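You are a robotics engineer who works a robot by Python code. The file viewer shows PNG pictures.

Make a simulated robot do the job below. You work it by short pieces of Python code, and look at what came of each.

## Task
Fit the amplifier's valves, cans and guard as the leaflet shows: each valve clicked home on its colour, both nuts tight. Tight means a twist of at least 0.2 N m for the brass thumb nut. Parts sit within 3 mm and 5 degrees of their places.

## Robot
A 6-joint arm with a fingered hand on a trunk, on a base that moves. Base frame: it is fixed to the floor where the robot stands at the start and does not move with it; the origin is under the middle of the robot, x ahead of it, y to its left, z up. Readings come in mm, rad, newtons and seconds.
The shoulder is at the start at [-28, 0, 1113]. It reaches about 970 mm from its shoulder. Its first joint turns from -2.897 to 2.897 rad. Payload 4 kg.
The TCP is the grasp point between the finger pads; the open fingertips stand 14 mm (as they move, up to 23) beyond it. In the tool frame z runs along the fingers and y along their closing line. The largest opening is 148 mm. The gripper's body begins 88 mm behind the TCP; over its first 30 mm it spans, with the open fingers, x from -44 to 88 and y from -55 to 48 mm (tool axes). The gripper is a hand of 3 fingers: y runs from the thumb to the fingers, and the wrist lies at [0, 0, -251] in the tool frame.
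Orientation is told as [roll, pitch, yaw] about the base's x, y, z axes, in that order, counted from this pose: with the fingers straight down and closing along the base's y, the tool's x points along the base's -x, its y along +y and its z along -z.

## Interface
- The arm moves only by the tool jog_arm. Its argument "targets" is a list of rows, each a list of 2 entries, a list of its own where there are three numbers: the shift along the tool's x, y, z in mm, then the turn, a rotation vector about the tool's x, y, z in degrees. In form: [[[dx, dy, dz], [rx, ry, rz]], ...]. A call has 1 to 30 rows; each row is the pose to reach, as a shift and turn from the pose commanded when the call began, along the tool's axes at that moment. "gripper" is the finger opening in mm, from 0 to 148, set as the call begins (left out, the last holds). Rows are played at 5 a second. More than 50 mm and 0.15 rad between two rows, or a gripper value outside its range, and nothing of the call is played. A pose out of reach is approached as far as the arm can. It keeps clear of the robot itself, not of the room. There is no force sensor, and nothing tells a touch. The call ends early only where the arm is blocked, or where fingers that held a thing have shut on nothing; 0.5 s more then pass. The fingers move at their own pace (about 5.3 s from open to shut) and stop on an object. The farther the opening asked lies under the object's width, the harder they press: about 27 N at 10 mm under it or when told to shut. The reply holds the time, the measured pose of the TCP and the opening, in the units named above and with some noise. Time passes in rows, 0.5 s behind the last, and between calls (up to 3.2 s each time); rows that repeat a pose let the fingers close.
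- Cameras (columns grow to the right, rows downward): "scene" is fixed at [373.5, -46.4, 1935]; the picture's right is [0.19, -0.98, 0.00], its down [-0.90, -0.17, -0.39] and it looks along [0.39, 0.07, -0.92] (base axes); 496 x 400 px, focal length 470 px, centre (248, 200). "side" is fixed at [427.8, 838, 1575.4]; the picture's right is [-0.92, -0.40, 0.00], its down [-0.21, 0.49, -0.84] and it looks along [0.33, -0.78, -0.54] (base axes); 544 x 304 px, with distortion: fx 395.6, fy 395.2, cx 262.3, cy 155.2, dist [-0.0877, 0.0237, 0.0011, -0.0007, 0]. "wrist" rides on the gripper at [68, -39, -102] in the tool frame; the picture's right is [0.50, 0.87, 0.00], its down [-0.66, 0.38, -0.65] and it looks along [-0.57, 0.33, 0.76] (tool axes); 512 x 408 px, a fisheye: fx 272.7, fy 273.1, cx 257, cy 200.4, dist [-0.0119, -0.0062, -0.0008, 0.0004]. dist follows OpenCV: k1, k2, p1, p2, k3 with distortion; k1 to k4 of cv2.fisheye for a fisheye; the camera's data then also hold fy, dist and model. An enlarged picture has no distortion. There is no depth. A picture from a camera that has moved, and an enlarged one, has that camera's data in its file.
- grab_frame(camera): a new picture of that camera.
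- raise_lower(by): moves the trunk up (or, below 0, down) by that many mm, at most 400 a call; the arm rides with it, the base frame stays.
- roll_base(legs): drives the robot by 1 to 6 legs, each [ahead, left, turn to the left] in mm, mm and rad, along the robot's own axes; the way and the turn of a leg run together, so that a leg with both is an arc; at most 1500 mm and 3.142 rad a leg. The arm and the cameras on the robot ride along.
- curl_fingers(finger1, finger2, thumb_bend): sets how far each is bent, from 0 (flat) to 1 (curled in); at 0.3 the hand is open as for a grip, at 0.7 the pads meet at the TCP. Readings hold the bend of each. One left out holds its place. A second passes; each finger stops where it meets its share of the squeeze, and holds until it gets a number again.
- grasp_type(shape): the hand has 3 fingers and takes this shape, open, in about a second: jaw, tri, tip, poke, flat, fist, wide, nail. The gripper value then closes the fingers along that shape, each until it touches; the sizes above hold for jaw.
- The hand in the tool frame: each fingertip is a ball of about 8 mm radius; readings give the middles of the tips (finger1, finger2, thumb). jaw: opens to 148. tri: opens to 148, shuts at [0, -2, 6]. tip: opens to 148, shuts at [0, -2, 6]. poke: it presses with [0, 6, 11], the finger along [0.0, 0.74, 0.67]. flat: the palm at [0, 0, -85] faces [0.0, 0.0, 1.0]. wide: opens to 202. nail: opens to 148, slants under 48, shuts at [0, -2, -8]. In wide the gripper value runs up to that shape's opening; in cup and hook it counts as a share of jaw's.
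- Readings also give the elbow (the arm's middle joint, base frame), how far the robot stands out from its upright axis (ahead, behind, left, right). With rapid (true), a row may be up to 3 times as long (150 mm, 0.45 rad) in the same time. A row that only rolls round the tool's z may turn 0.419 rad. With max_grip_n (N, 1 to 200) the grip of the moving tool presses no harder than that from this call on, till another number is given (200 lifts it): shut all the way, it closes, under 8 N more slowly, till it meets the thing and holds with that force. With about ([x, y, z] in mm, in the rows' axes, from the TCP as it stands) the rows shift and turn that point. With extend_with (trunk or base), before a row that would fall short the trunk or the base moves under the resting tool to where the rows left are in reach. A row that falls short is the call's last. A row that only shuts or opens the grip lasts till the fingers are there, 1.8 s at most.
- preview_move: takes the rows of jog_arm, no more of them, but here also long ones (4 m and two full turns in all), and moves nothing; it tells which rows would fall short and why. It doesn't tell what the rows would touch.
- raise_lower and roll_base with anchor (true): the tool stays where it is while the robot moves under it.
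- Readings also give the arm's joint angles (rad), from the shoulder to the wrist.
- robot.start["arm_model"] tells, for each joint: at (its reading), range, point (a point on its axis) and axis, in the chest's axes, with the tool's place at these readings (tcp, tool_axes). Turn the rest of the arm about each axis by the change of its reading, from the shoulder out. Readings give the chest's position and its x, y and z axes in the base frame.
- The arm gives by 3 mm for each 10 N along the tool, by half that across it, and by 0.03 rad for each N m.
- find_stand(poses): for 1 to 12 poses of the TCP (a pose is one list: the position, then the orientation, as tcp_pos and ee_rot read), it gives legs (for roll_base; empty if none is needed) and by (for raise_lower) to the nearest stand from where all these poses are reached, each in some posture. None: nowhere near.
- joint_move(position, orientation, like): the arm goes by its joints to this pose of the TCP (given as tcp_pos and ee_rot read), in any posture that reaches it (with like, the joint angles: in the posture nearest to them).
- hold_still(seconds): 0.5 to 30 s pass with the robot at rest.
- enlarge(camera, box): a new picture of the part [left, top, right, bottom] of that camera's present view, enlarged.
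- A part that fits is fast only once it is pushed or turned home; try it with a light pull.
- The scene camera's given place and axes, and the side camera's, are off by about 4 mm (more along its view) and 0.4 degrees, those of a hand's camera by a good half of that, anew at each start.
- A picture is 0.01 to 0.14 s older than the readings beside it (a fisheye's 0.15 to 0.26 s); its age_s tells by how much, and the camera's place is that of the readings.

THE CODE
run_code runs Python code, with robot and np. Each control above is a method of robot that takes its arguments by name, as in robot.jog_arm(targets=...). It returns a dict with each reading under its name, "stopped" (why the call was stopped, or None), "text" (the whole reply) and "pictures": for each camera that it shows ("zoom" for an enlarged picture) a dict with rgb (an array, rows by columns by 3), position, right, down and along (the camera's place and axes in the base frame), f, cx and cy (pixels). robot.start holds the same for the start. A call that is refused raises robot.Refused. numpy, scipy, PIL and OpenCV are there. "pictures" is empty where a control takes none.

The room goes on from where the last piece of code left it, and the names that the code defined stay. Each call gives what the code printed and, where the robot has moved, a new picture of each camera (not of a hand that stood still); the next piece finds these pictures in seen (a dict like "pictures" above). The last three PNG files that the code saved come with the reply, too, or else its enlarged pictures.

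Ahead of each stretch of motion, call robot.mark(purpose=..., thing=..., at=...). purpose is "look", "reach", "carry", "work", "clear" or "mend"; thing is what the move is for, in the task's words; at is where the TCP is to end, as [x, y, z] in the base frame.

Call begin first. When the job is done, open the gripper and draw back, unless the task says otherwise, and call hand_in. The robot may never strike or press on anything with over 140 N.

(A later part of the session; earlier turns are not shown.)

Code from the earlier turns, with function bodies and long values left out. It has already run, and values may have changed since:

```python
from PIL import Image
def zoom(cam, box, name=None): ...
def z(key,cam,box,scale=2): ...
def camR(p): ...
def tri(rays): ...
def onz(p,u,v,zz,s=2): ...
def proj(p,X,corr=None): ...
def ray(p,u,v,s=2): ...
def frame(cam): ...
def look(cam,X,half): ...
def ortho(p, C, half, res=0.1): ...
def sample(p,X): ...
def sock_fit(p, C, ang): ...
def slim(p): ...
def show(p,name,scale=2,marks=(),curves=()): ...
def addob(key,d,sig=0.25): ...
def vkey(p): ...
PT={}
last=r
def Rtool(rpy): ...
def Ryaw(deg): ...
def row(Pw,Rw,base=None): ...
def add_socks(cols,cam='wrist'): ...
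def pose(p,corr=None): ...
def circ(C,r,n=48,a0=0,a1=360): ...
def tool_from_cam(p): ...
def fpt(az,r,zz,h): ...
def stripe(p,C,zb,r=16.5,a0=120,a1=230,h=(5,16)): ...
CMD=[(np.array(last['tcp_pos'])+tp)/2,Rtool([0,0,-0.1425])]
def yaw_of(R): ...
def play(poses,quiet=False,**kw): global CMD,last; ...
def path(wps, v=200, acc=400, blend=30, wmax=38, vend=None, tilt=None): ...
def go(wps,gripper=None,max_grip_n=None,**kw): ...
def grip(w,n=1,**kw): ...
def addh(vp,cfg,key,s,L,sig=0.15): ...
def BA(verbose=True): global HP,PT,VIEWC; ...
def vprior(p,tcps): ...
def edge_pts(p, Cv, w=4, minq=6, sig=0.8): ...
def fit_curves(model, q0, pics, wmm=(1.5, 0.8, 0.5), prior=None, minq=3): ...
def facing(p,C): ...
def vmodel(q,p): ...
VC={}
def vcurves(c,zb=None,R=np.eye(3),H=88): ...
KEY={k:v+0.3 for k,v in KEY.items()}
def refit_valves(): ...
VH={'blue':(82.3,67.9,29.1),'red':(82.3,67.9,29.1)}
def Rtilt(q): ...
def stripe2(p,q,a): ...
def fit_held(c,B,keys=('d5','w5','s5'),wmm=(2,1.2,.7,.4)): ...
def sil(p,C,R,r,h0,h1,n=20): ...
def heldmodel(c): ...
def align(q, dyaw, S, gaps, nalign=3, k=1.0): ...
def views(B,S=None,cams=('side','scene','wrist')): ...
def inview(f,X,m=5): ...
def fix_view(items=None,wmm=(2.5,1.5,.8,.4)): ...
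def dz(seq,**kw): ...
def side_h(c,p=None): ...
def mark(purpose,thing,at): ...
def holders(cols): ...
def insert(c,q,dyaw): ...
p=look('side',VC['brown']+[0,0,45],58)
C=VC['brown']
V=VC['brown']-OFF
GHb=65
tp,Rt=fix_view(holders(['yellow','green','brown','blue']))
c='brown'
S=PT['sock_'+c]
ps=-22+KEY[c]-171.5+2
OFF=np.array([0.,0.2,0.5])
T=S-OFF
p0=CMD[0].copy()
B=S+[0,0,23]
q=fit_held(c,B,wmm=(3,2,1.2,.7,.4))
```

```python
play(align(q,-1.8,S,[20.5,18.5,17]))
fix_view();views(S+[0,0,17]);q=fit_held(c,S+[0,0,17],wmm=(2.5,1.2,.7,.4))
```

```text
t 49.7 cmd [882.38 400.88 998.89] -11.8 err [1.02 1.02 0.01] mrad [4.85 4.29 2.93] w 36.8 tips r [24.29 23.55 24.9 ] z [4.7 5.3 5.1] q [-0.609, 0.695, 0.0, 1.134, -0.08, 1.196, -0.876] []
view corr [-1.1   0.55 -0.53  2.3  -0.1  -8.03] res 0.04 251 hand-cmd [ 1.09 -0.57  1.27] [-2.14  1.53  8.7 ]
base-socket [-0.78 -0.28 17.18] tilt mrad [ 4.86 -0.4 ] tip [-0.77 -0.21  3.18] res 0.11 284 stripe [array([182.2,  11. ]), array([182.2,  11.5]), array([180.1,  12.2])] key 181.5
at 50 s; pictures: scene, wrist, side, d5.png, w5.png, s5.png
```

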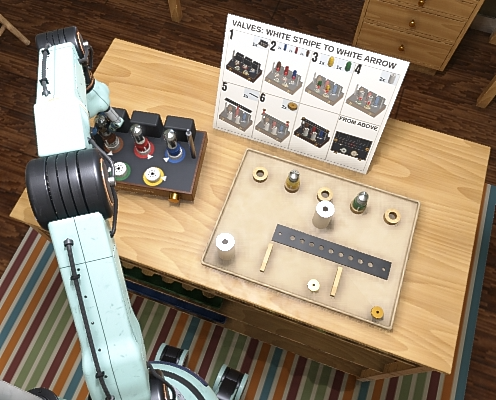

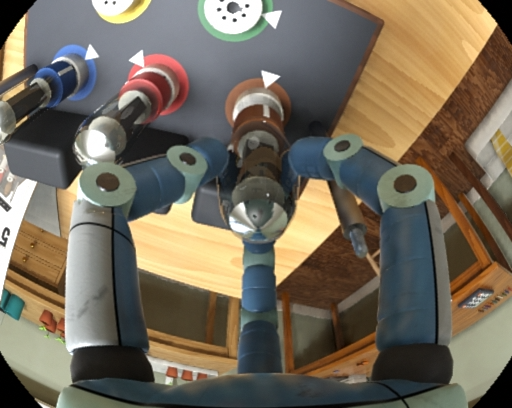

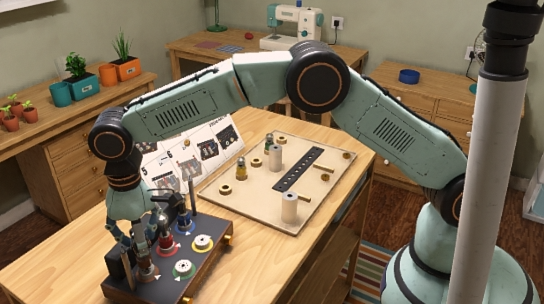

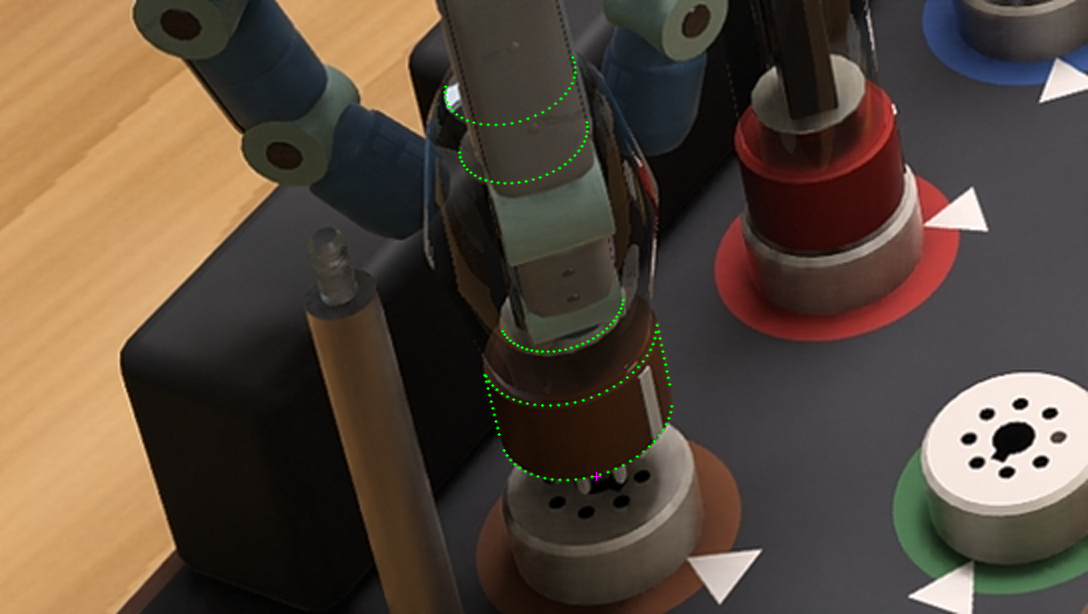

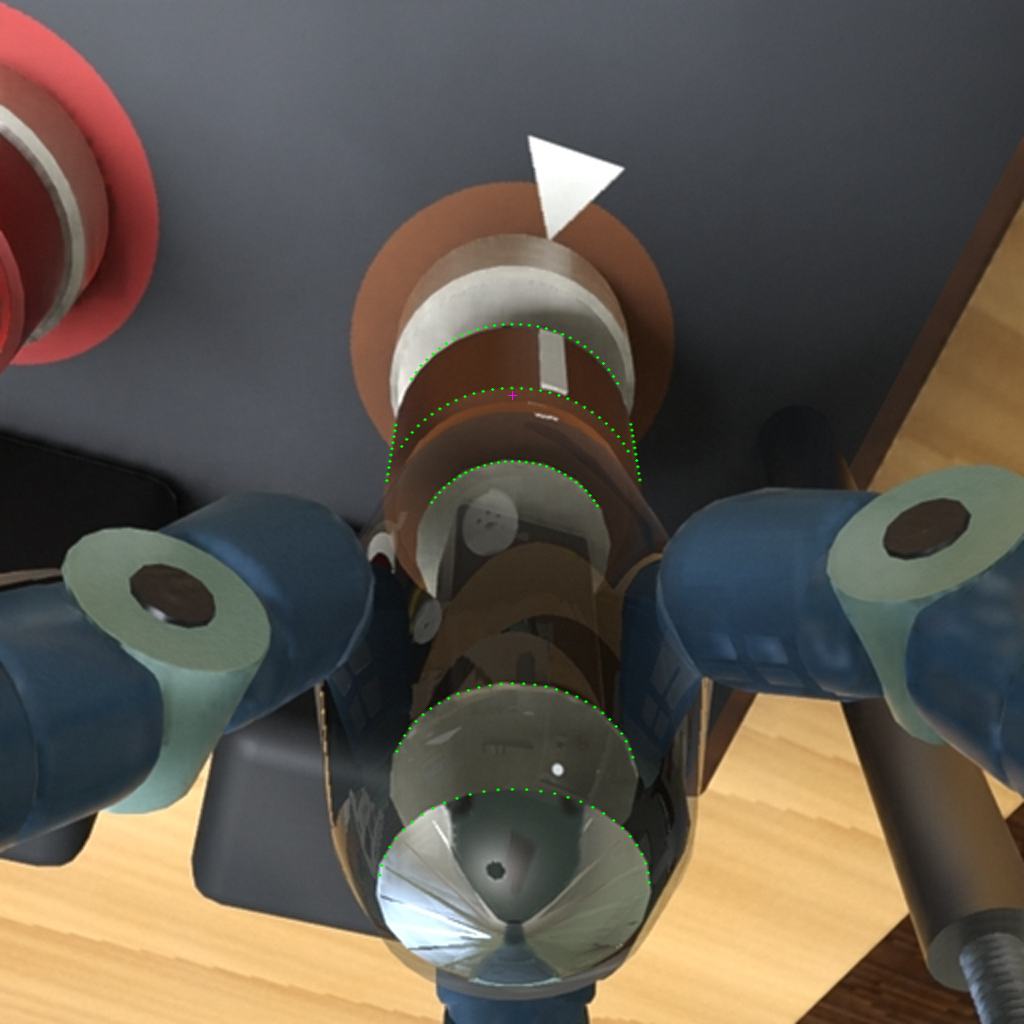

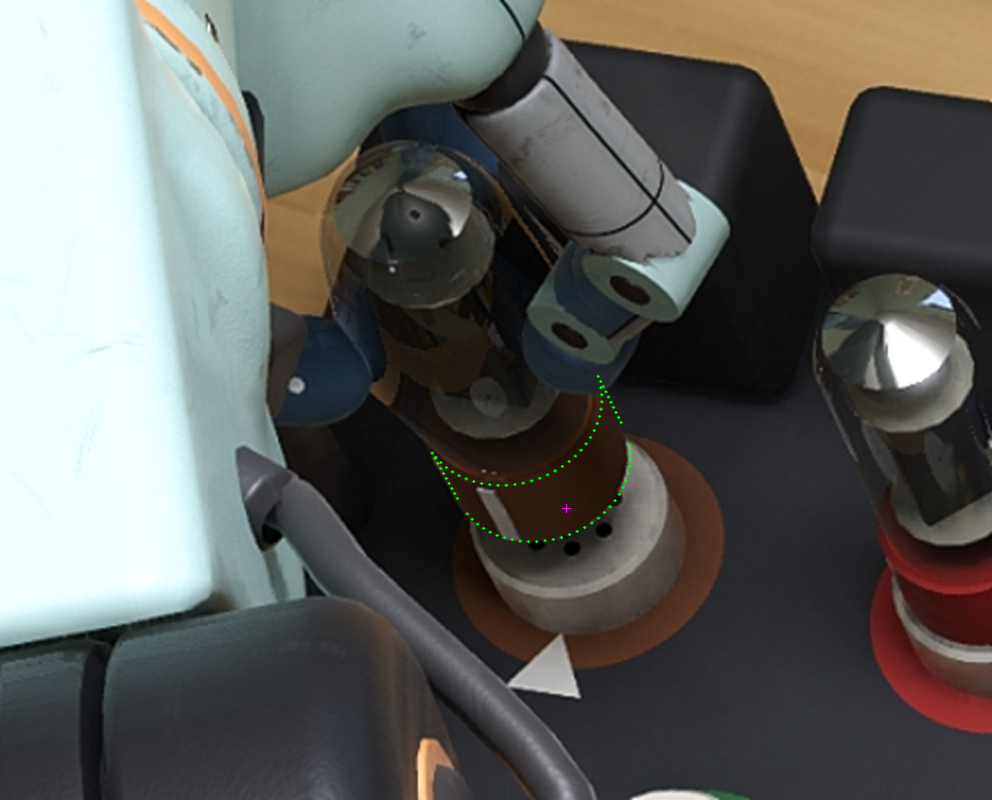

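```python
def base_h(c):
    # height of the valve over home, from the mica discs and the base rim in both fixed cameras
    S=PT['sock_'+c];o=[];ps=[look('side',S+[0,0,30],55),look('scene',S+[0,0,20],70)]
    for p in ps:
        a=facing(p,S)
        for h,r in [(20,16),(VH[c][2],11.3),(VH[c][1],11.3)]:
            try:o.append(fit_curves(lambda q,p:[circ(S+[0,0,h+q[0]],r,30,a-60,a+60)],[0.3],[p],wmm=(1.5,1,.5),minq=1)[0][0])
            except Exception:o.append(np.nan)
    return np.array(o),ps[0]
def insert(c,q,dyaw,k=1.0):
    S=PT['sock_'+c];g0=q[2]-S[2];q=q.copy();q[:2]=S[:2]+k*(q[:2]-S[:2]);q[3:]*=k
    gaps=[g0-(g0-16)/3,g0-(g0-16)*2/3,16,14,11.5,9,6.5,5] if g0>19 else [16,14,11.5,9,6.5,5]
    play(align(q,dyaw,S,gaps,nalign=3 if g0>19 else 1))
    fix_view();views(S+[0,0,5]);q=fit_held(c,S+[0,0,5],wmm=(2.5,1.2,.7,.4))
    e=last['tcp_pos'][2]-CMD[0][2];g=q[2]-S[2]
    if e>3 or g>7 or np.hypot(*(q[:2]-S[:2]))>1.2: print('not entered freely');return None
    mark('work',c+' valve',CMD[0]-[0,0,g])
    dz(-np.linspace(0,g+8,7)[1:]);h0,pa=base_h(c);zp=fix_view()[0][2]
    up=max(7,min(11,zp-CMD[0][2]+3))
    dz([up*.4,up*.8,up]);h1,pb=base_h(c);print('pressed',h0,'pulled',h1);fix_view()
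    Image.fromarray(np.hstack([pa['rgb'][:,170:400],pb['rgb'][:,170:400]])).resize((1380,921),Image.BICUBIC).save('cmp.png')
    return q
insert(c,q,-0.5,k=0.6)
```

```text
t 51.3 cmd [882.87 401.25 986.71] -12.3 err [ 0.33  0.35 -1.01] mrad [-3.03  1.21  4.68] w 36.8 tips r [24.29 25.5  24.9 ] z [4.7 5.5 5.1] q [-0.611, 0.71, 0.0, 1.145, -0.091, 1.173, -0.86] []
view corr [-1.39 -0.19  0.43  1.62  1.09  1.07] res 0.05 253 hand-cmd [ 0.59 -0.58 -0.35] [-0.65  1.75  3.33]
base-socket [-0.66  0.07  3.63] tilt mrad [ 6.11 -5.41] tip [ -0.58   0.15 -10.37] res 0.1 305 stripe [array([181.2,  11. ]), array([181.6,  11.8]), array([181.1,  11.2])] key 181.5
t 52.9 cmd [882.87 401.25 975.08] -12.3 err [ 1.53 -0.25  7.62] mrad [ 2.2  -2.99  3.68] w 38.0 tips r [24.29 23.82 24.4 ] z [4.7 5.2 4.4] q [-0.609, 0.716, 0.0, 1.15, -0.091, 1.159, -0.862] []
view corr [-0.73 -0.25  0.63  0.14  0.95  2.71] res 0.05 252 hand-cmd [ 1.22 -0.64  6.73] [ 2.29 -3.85  3.94]
t 53.7 cmd [882.87 401.25 984.81] -12.3 err [ 1.83  0.05 -1.31] mrad [-1.08  0.79  2.68] w 38.0 tips r [23.93 24.7  24.4 ] z [4.4 4.6 4.4] q [-0.609, 0.712, 0.0, 1.15, -0.091, 1.164, -0.862] []
pressed [ 0.2   0.18 -0.2   3.69  0.16  0.28] pulled [ 0.17  0.17 -2.72  2.49  0.17  0.2 ]
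view corr [-1.09 -1.29  0.38  0.21  2.94  0.8 ] res 0.05 253 hand-cmd [ 1.06 -0.75 -2.31] [ 2.05 -0.57  4.48]
at 54 s; pictures: scene, wrist, side, w5.png, s5.png, cmp.png
```

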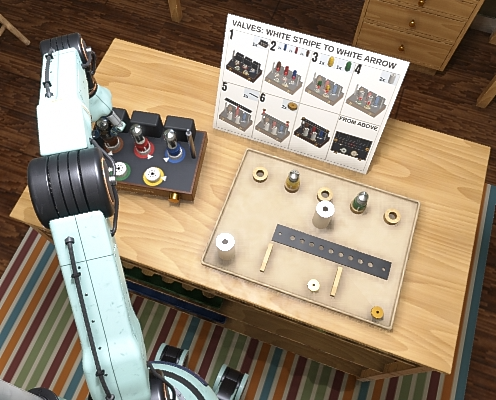

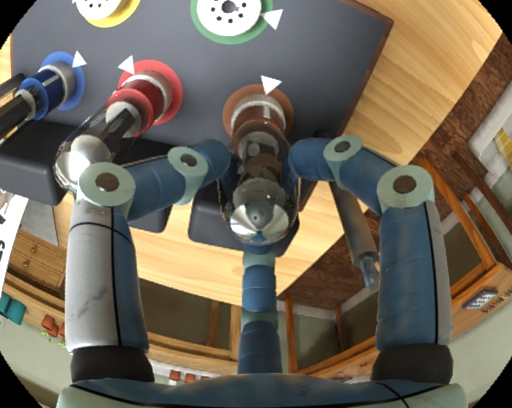

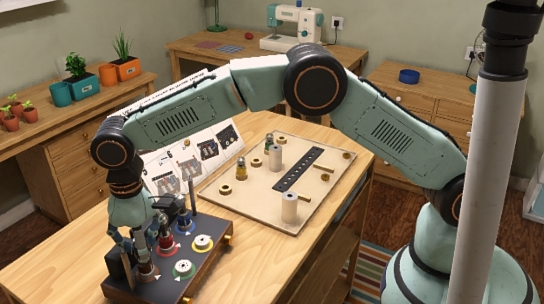

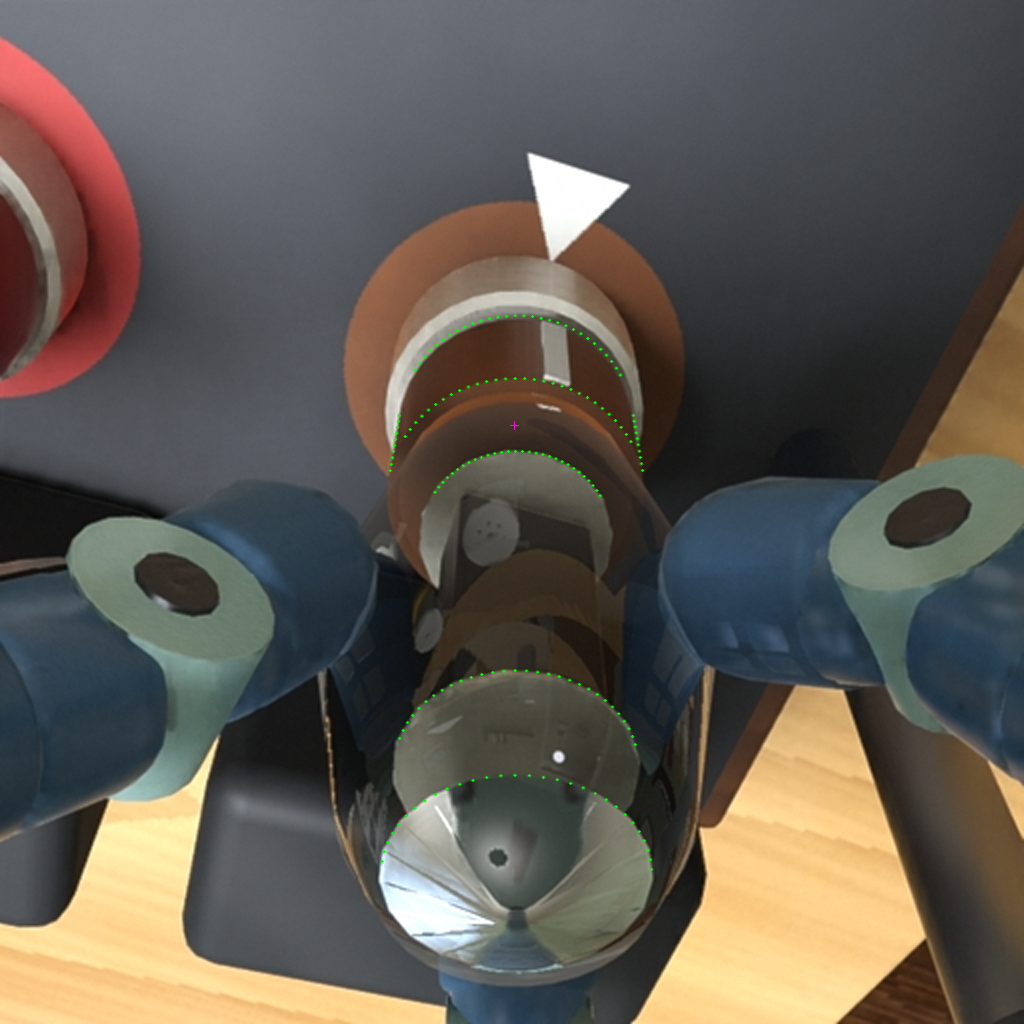

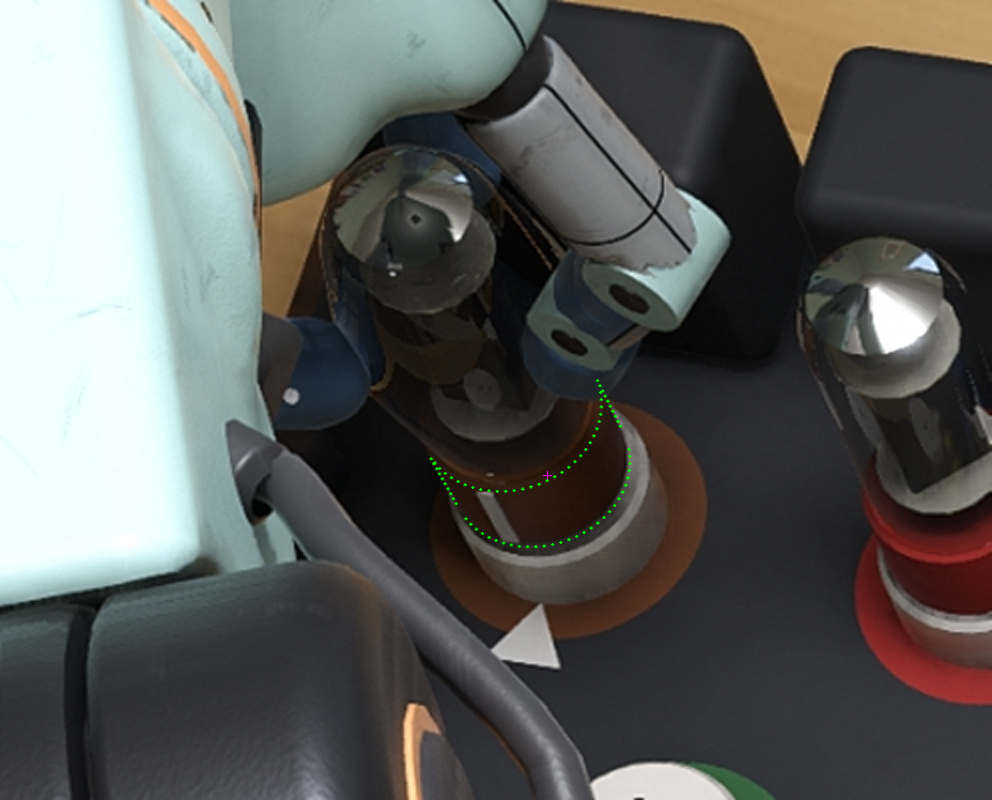

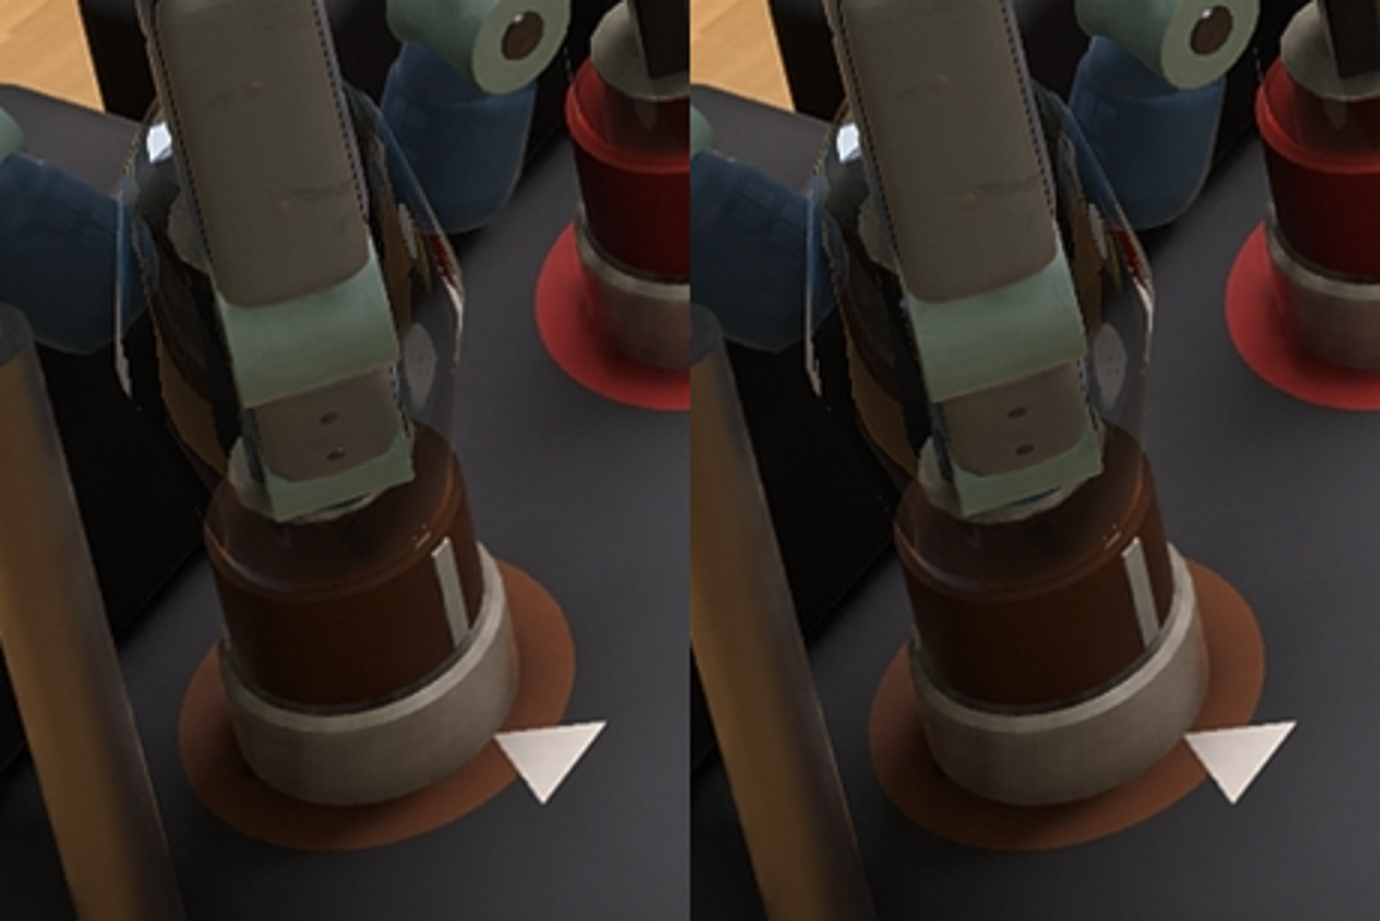

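```python
mark('clear','brown valve',[S[0],S[1],1060])
dz([-1.2,-2.3],gripper=54.)
OFF=np.array([0.3,0.6,0.]);V=VC['yellow']-OFF;GHs=40
mark('reach','yellow valve',V+[0,0,GHs])
p0=CMD[0].copy()
go([([p0[0],p0[1],1095],-12.3),([V[0],V[1],1035],-67),(V+[0,0,GHs],-67)],blend=[50,70],v=210,acc=350,vend=150,tilt=[0,0,0])
def holders(cols): return [(VC[c]+[0,0,h],18.8,70) for c in cols for h in (0,-15.3)]
tp,Rt=fix_view(holders(['yellow','green','brown','blue']));print('hand-valve',tp-VC['yellow'])
show(look('wrist',VC['yellow']+[0,0,30],55),'w5',scale=2,curves=vcurves(VC['yellow'],H=59));
```

```text
t 54.6 cmd [882.87 401.25 982.51] -12.3 err [ 0.83  1.45 -1.01] mrad [-3.03  1.21  2.68] w 54.6 tips r [33.05 34.11 34.6 ] z [5.3 5.2 4.6] q [-0.611, 0.714, 0.0, 1.152, -0.091, 1.162, -0.86] []
t 59.3 cmd [878.59 -60.91 914.61] -67.0 err [ 0.61  0.91 -0.51] mrad [-2.62  1.06  3.37] w 54.7 tips r [34.46 34.73 34.6 ] z [5.  5.4 6. ] q [0.182, 0.67, 0.0, 1.405, 0.03, 0.925, -0.745] []
view corr [ -1.43  -1.58  -1.62 -14.37   3.36   3.4 ] res 0.07 296 hand-cmd [-1.52  0.4   1.2 ] [ -7.45 -16.18   3.42]
hand-valve [-1.82 -0.2  41.2 ]
at 59 s; pictures: scene, wrist, side, w5.png
```

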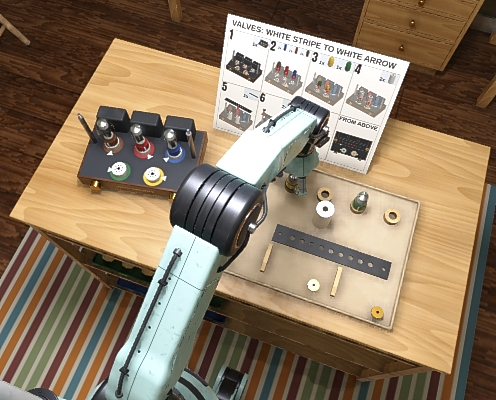

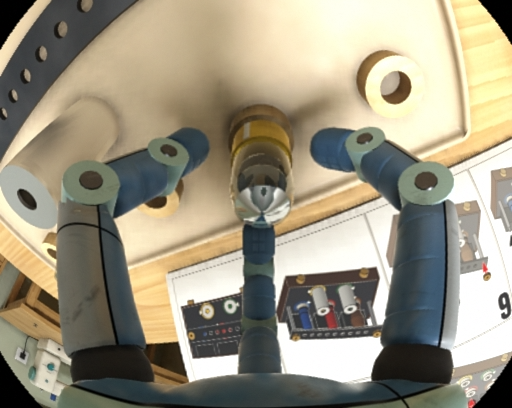

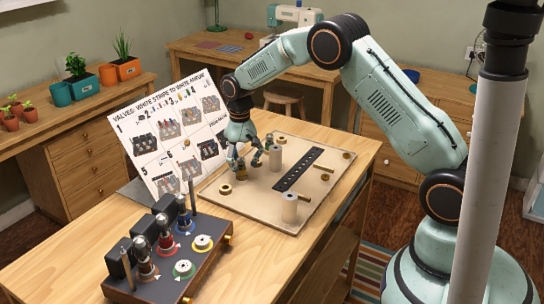

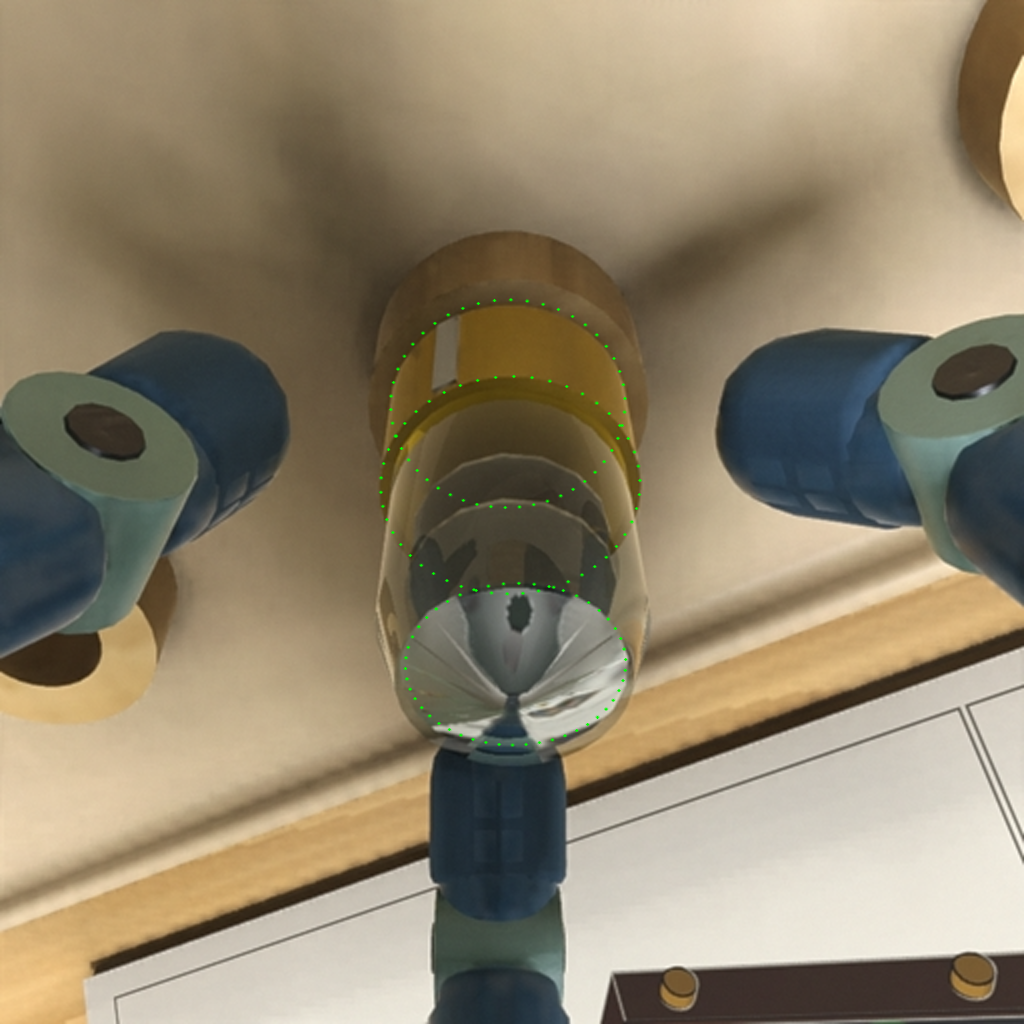

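```python
grip(19)
assert last['width']>24
c='yellow';S=PT['sock_'+c];ps=-67+KEY[c]-171.5+1;OFF=np.array([0.3,0.2,0.5]);T=S-OFF
mark('carry','yellow valve',S+[0,0,GHs-2])
p0=CMD[0].copy()
go([(p0+[0,0,90],-67),([826,130,1068],-8),([T[0],T[1],1068],ps),(T+[0,0,GHs+20],ps)],blend=[55,70,45],v=180,acc=300,vend=130)
B=S+[0,0,22];fix_view();views(B);q=fit_held(c,B,wmm=(3,2,1.2,.7,.4))
```

```text
t 60.3 cmd [878.59 -60.91 914.61] -67.0 err [ 0.71  1.01 -0.61] mrad [-1.84 -0.78  3.37] w 27.9 tips r [19.6 20.8 17.5] z [5.3 4.1 3.4] q [0.182, 0.67, 0.0, 1.405, 0.03, 0.923, -0.745] []
t 65.2 cmd [818.05 276.43 977.57] 34.0 err [ 0.55  0.57 -0.87] mrad [-0.29  2.22 -3.41] w 27.3 tips r [19.6  19.69 18.1 ] z [5.3 5.6 5.2] q [-0.447, 0.433, 0.0, 1.662, -0.077, 0.92, -1.813] []
view corr [-0.56 -1.11 -0.37 -1.84 -0.29  1.43] res 0.04 197 hand-cmd [1.09 0.02 0.11] [ 1.81  3.23 -3.47]
base-socket [-0.05  1.56 21.82] tilt mrad [12.6   0.89] tip [-0.07  1.73  7.82] res 0.14 309 stripe [array([268.7,  48.2]), array([271.2,  11. ]), array([269.6,  10.2])] key 271.5
at 65 s; pictures: scene, wrist, side, d5.png, w5.png, s5.png
```

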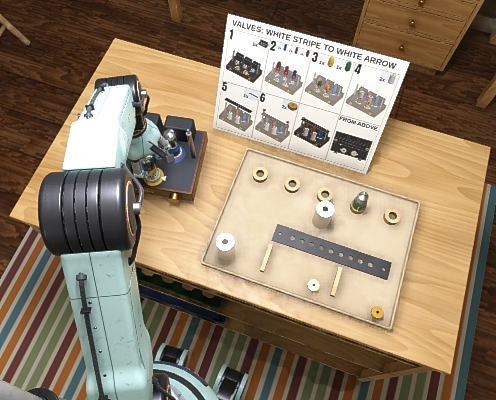

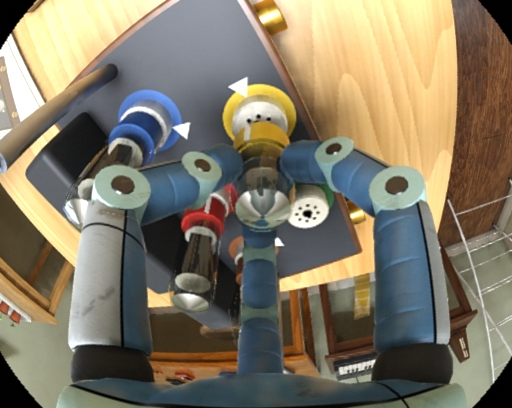

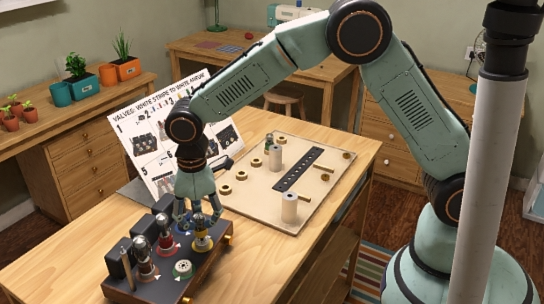

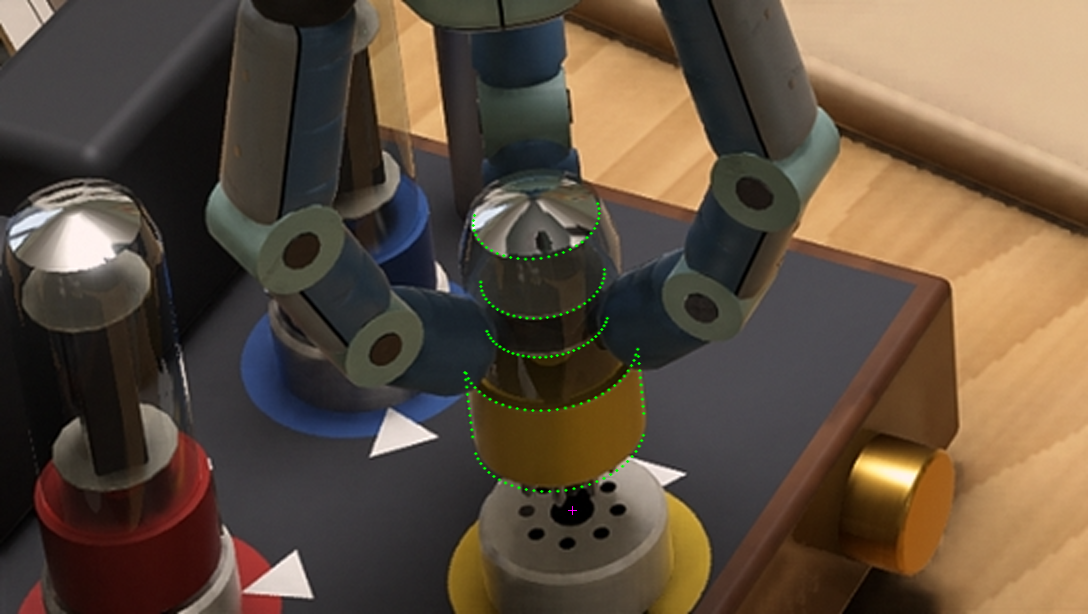

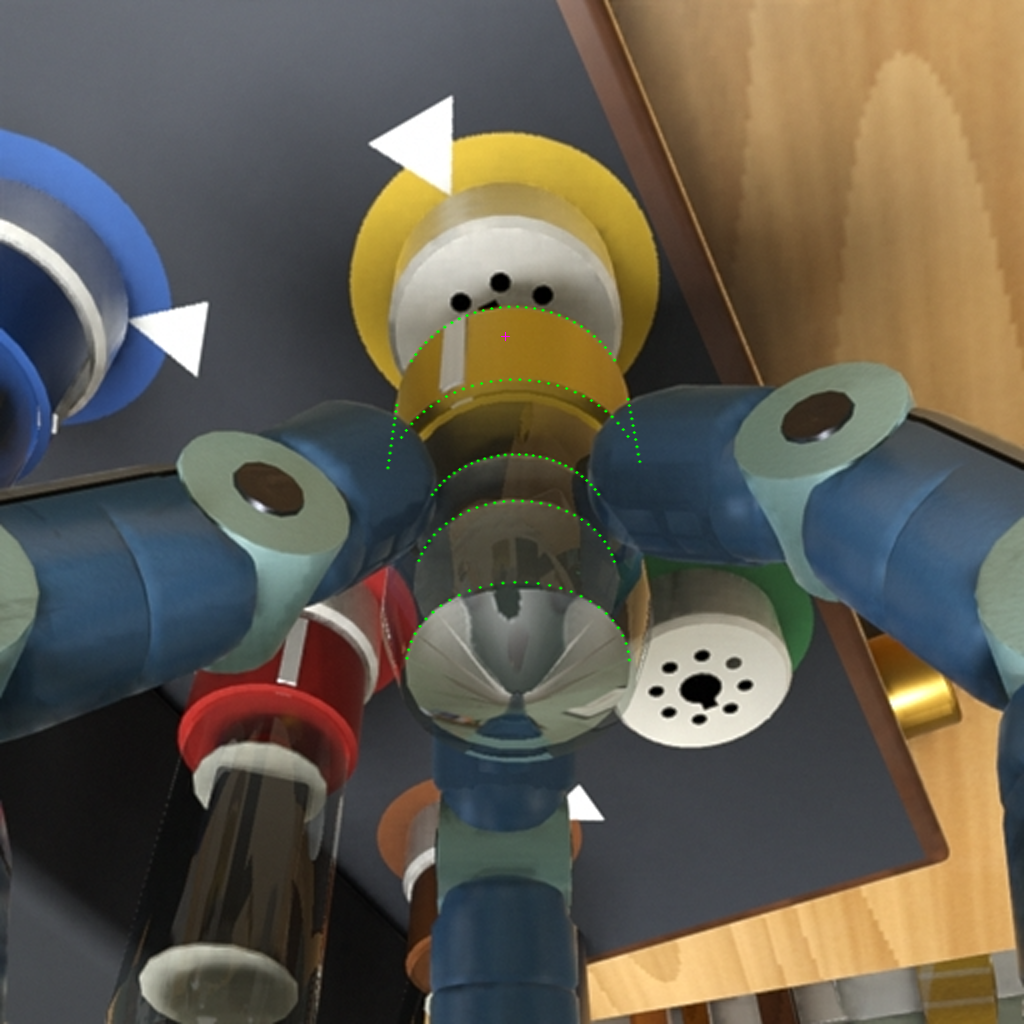

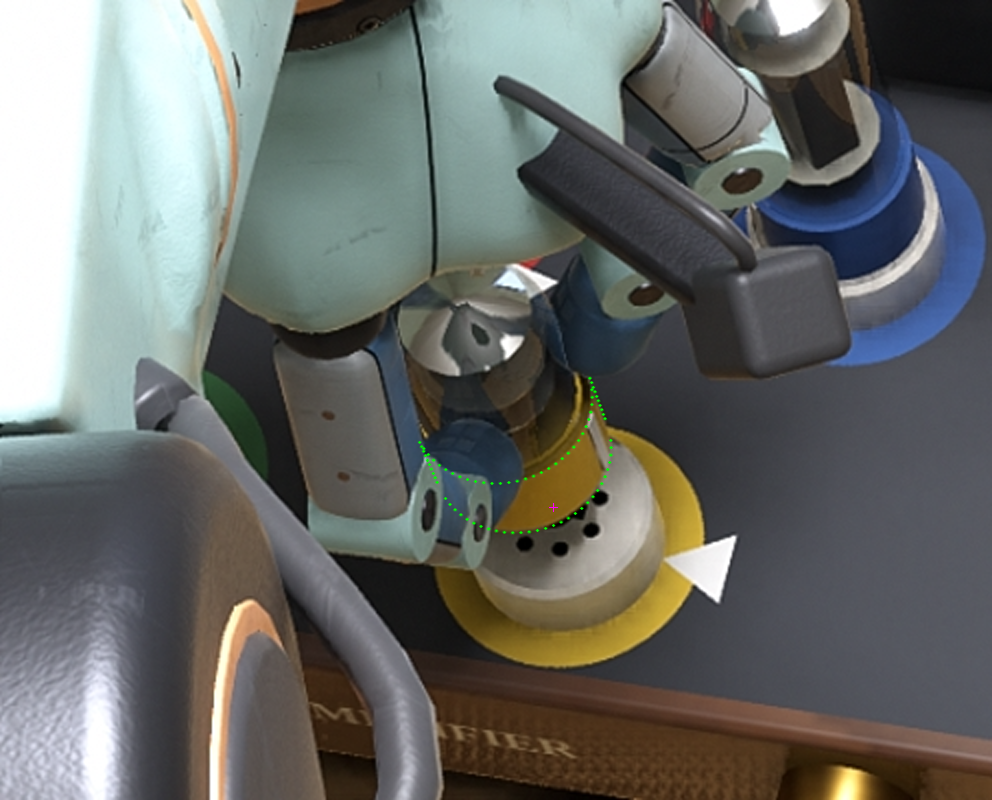

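```python
insert(c,q,0.5)
```

```text
t 67.1 cmd [818.08 275.34 960.77] 34.5 err [ 1.02  0.66 -0.07] mrad [ 3.73 -0.24 -4.12] w 27.3 tips r [21.1  19.69 18.1 ] z [5.7 5.6 5.2] q [-0.447, 0.457, 0.0, 1.681, -0.091, 0.878, -1.812] []
view corr [-0.08  0.06 -0.96  0.2   0.74 -0.04] res 0.03 218 hand-cmd [0.54 0.22 0.76] [ 6.2   1.42 -3.47]
base-socket [-0.16 -0.36  5.48] tilt mrad [-17.34 -14.81] tip [ 0.05 -0.61 -8.52] res 0.14 289 stripe [array([290.2,   7.8]), array([270.8,  10.5]), array([271.4,   9.8])] key 271.5
t 68.7 cmd [818.08 275.34 947.29] 34.5 err [ 2.02 -0.14  7.01] mrad [ 7.08 -1.58 -3.12] w 27.3 tips r [19.69 19.49 17.91] z [3.9 3.9 4.3] q [-0.445, 0.466, 0.0, 1.682, -0.091, 0.864, -1.812] []
view corr [ 0.57 -0.37  0.08  0.71  1.34  0.3 ] res 0.04 219 hand-cmd [1.25 0.1  7.51] [ 7.91 -2.07 -3.92]
t 69.5 cmd [818.08 275.34 957.8 ] 34.5 err [ 1.32  0.86 -1.4 ] mrad [ 5.08  3.11 -3.14] w 26.6 tips r [19.69 19.24 17.9 ] z [3.9 5.6 5.2] q [-0.445, 0.463, 0.0, 1.682, -0.089, 0.871, -1.813] []
pressed [ 0.2   0.27  0.12  0.1  -0.1  -0.11] pulled [ 0.22  0.32  0.12  0.1  -0.21 -0.04]
view corr [-0.34 -1.65  0.22  0.08  0.24  0.02] res 0.03 226 hand-cmd [ 1.19  0.12 -2.06] [ 6.87  1.6  -2.58]
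at 70 s; pictures: scene, wrist, side, w5.png, s5.png, cmp.png
```

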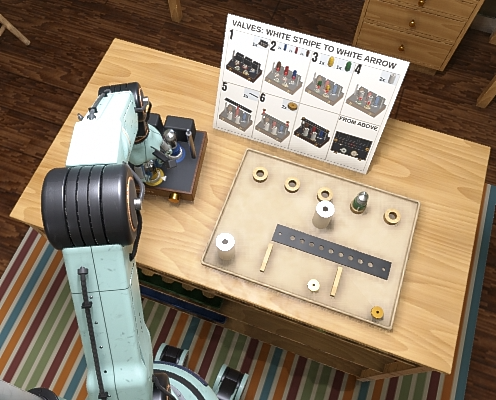

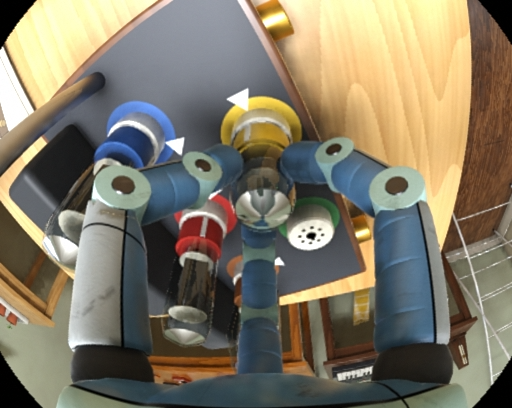

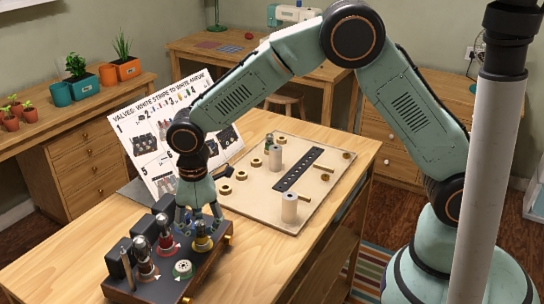

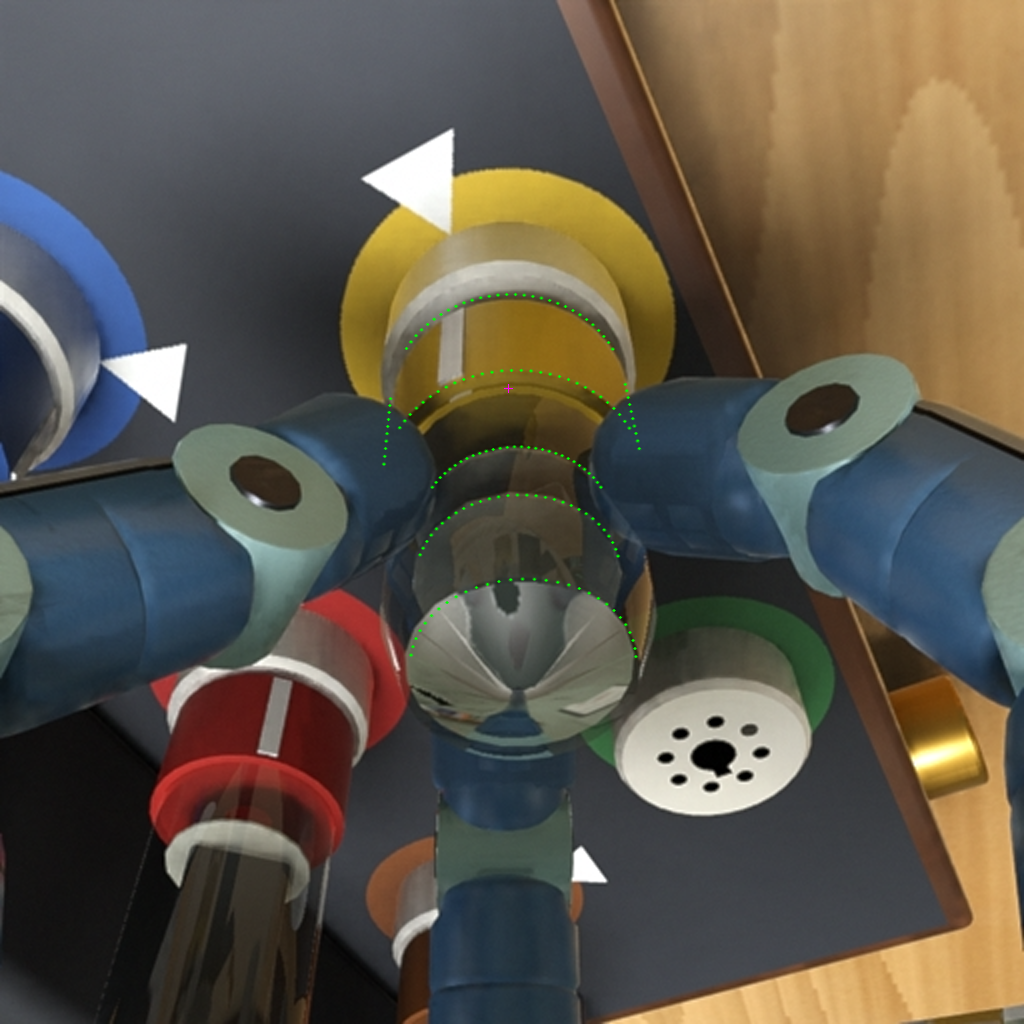

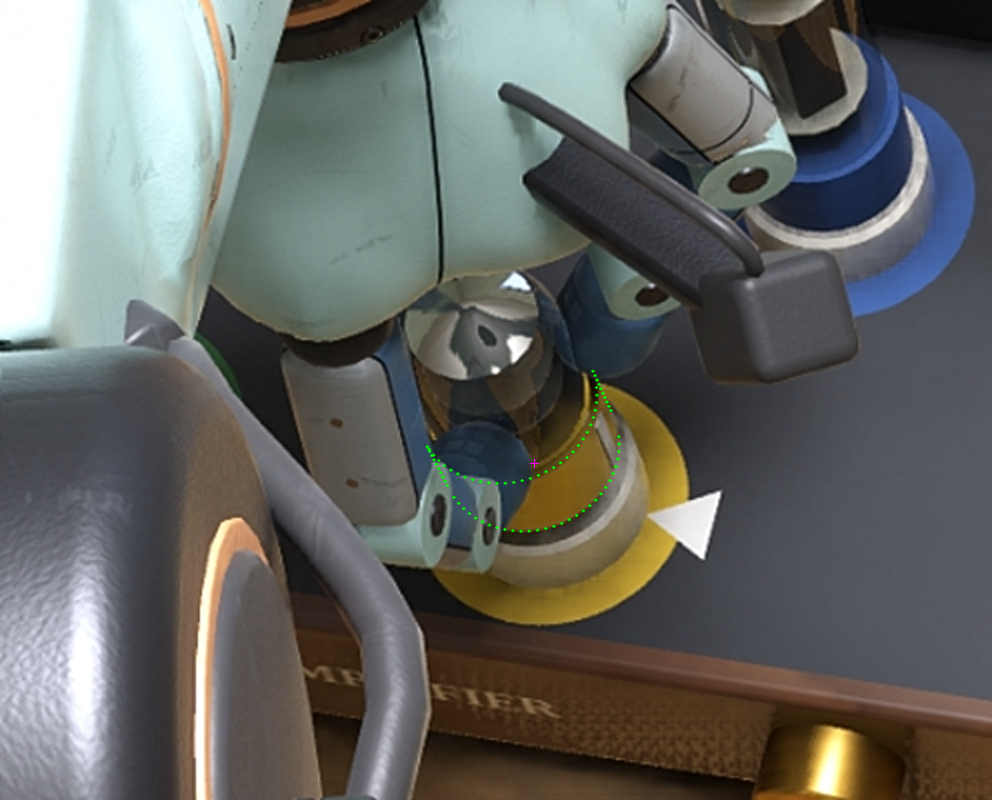

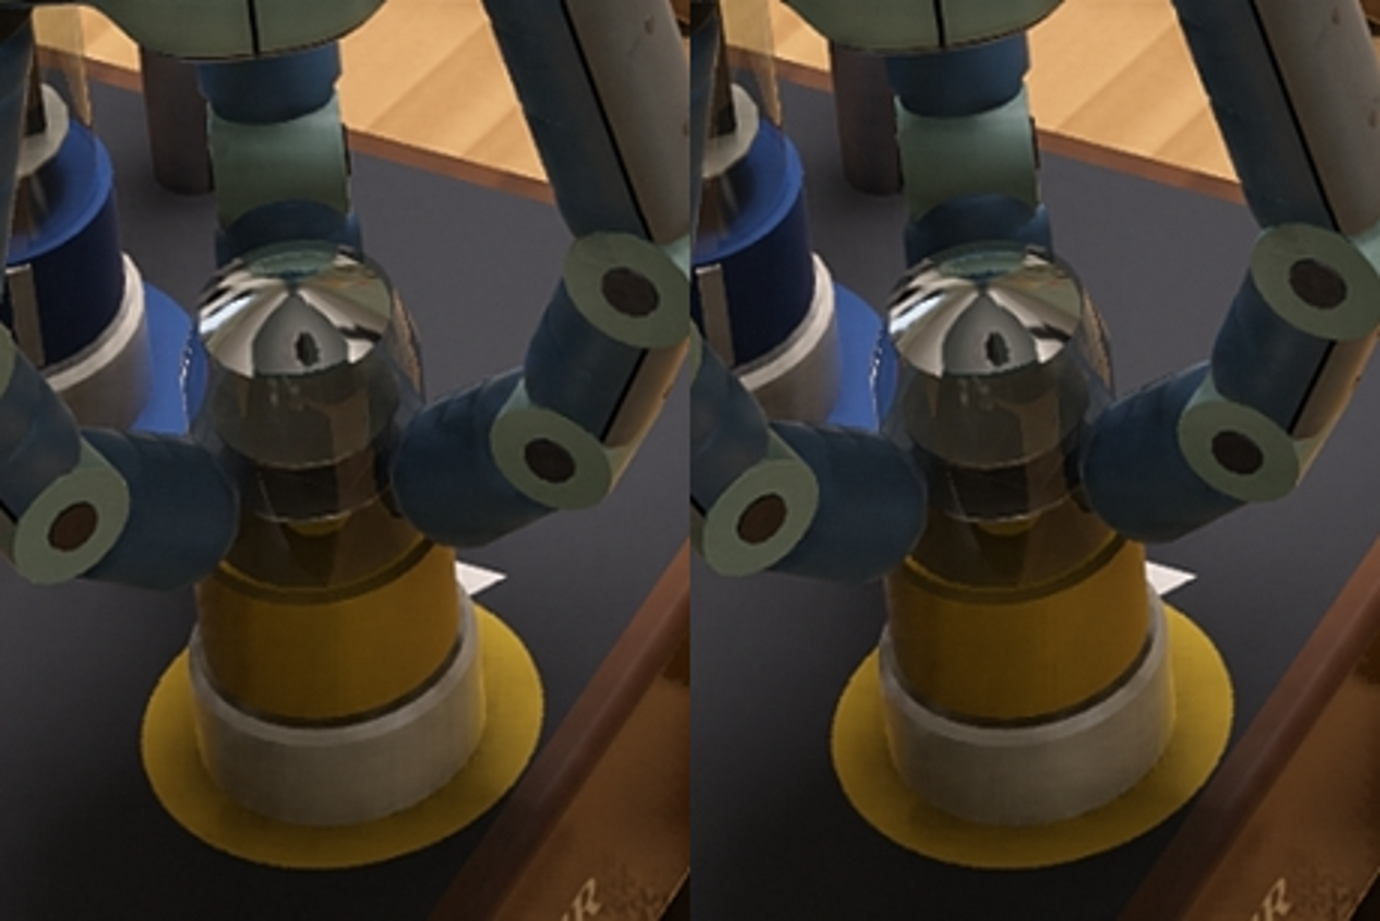

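```python
mark('clear','yellow valve',[S[0],S[1],1050])
dz([-1.2,-2.4],gripper=50.)
OFF=np.array([0.3,0.7,0.]);V=VC['green']-OFF
mark('reach','green valve',V+[0,0,GHs])
p0=CMD[0].copy()
go([([p0[0],p0[1],1072],34.5),([V[0],V[1],1015],-10),(V+[0,0,GHs],-10)],blend=[45,50],v=210,acc=350,vend=150,tilt=[0,0,0])
show(look('wrist',VC['green']+[0,0,30],55),'w5',scale=2,curves=vcurves(VC['green'],H=59));
```

```text
t 70.4 cmd [818.08 275.34 955.4 ] 34.5 err [ 0.62  0.16 -1.  ] mrad [-4.04  0.5  -3.08] w 49.0 tips r [30.77 31.1  32.2 ] z [4.7 5.  4.7] q [-0.449, 0.464, 0.0, 1.684, -0.101, 0.871, -1.801] []
t 75.1 cmd [ 853.62 -229.07  914.54] -10.0 err [ 1.38 -0.03  0.36] mrad [-3.6   2.66  4.54] w 50.0 tips r [32.   33.27 33.7 ] z [5.1 5.3 6. ] q [0.447, 0.826, 0.0, 1.114, 0.066, 1.073, -2.016] []
at 75 s; pictures: scene, wrist, side, w5.png
```

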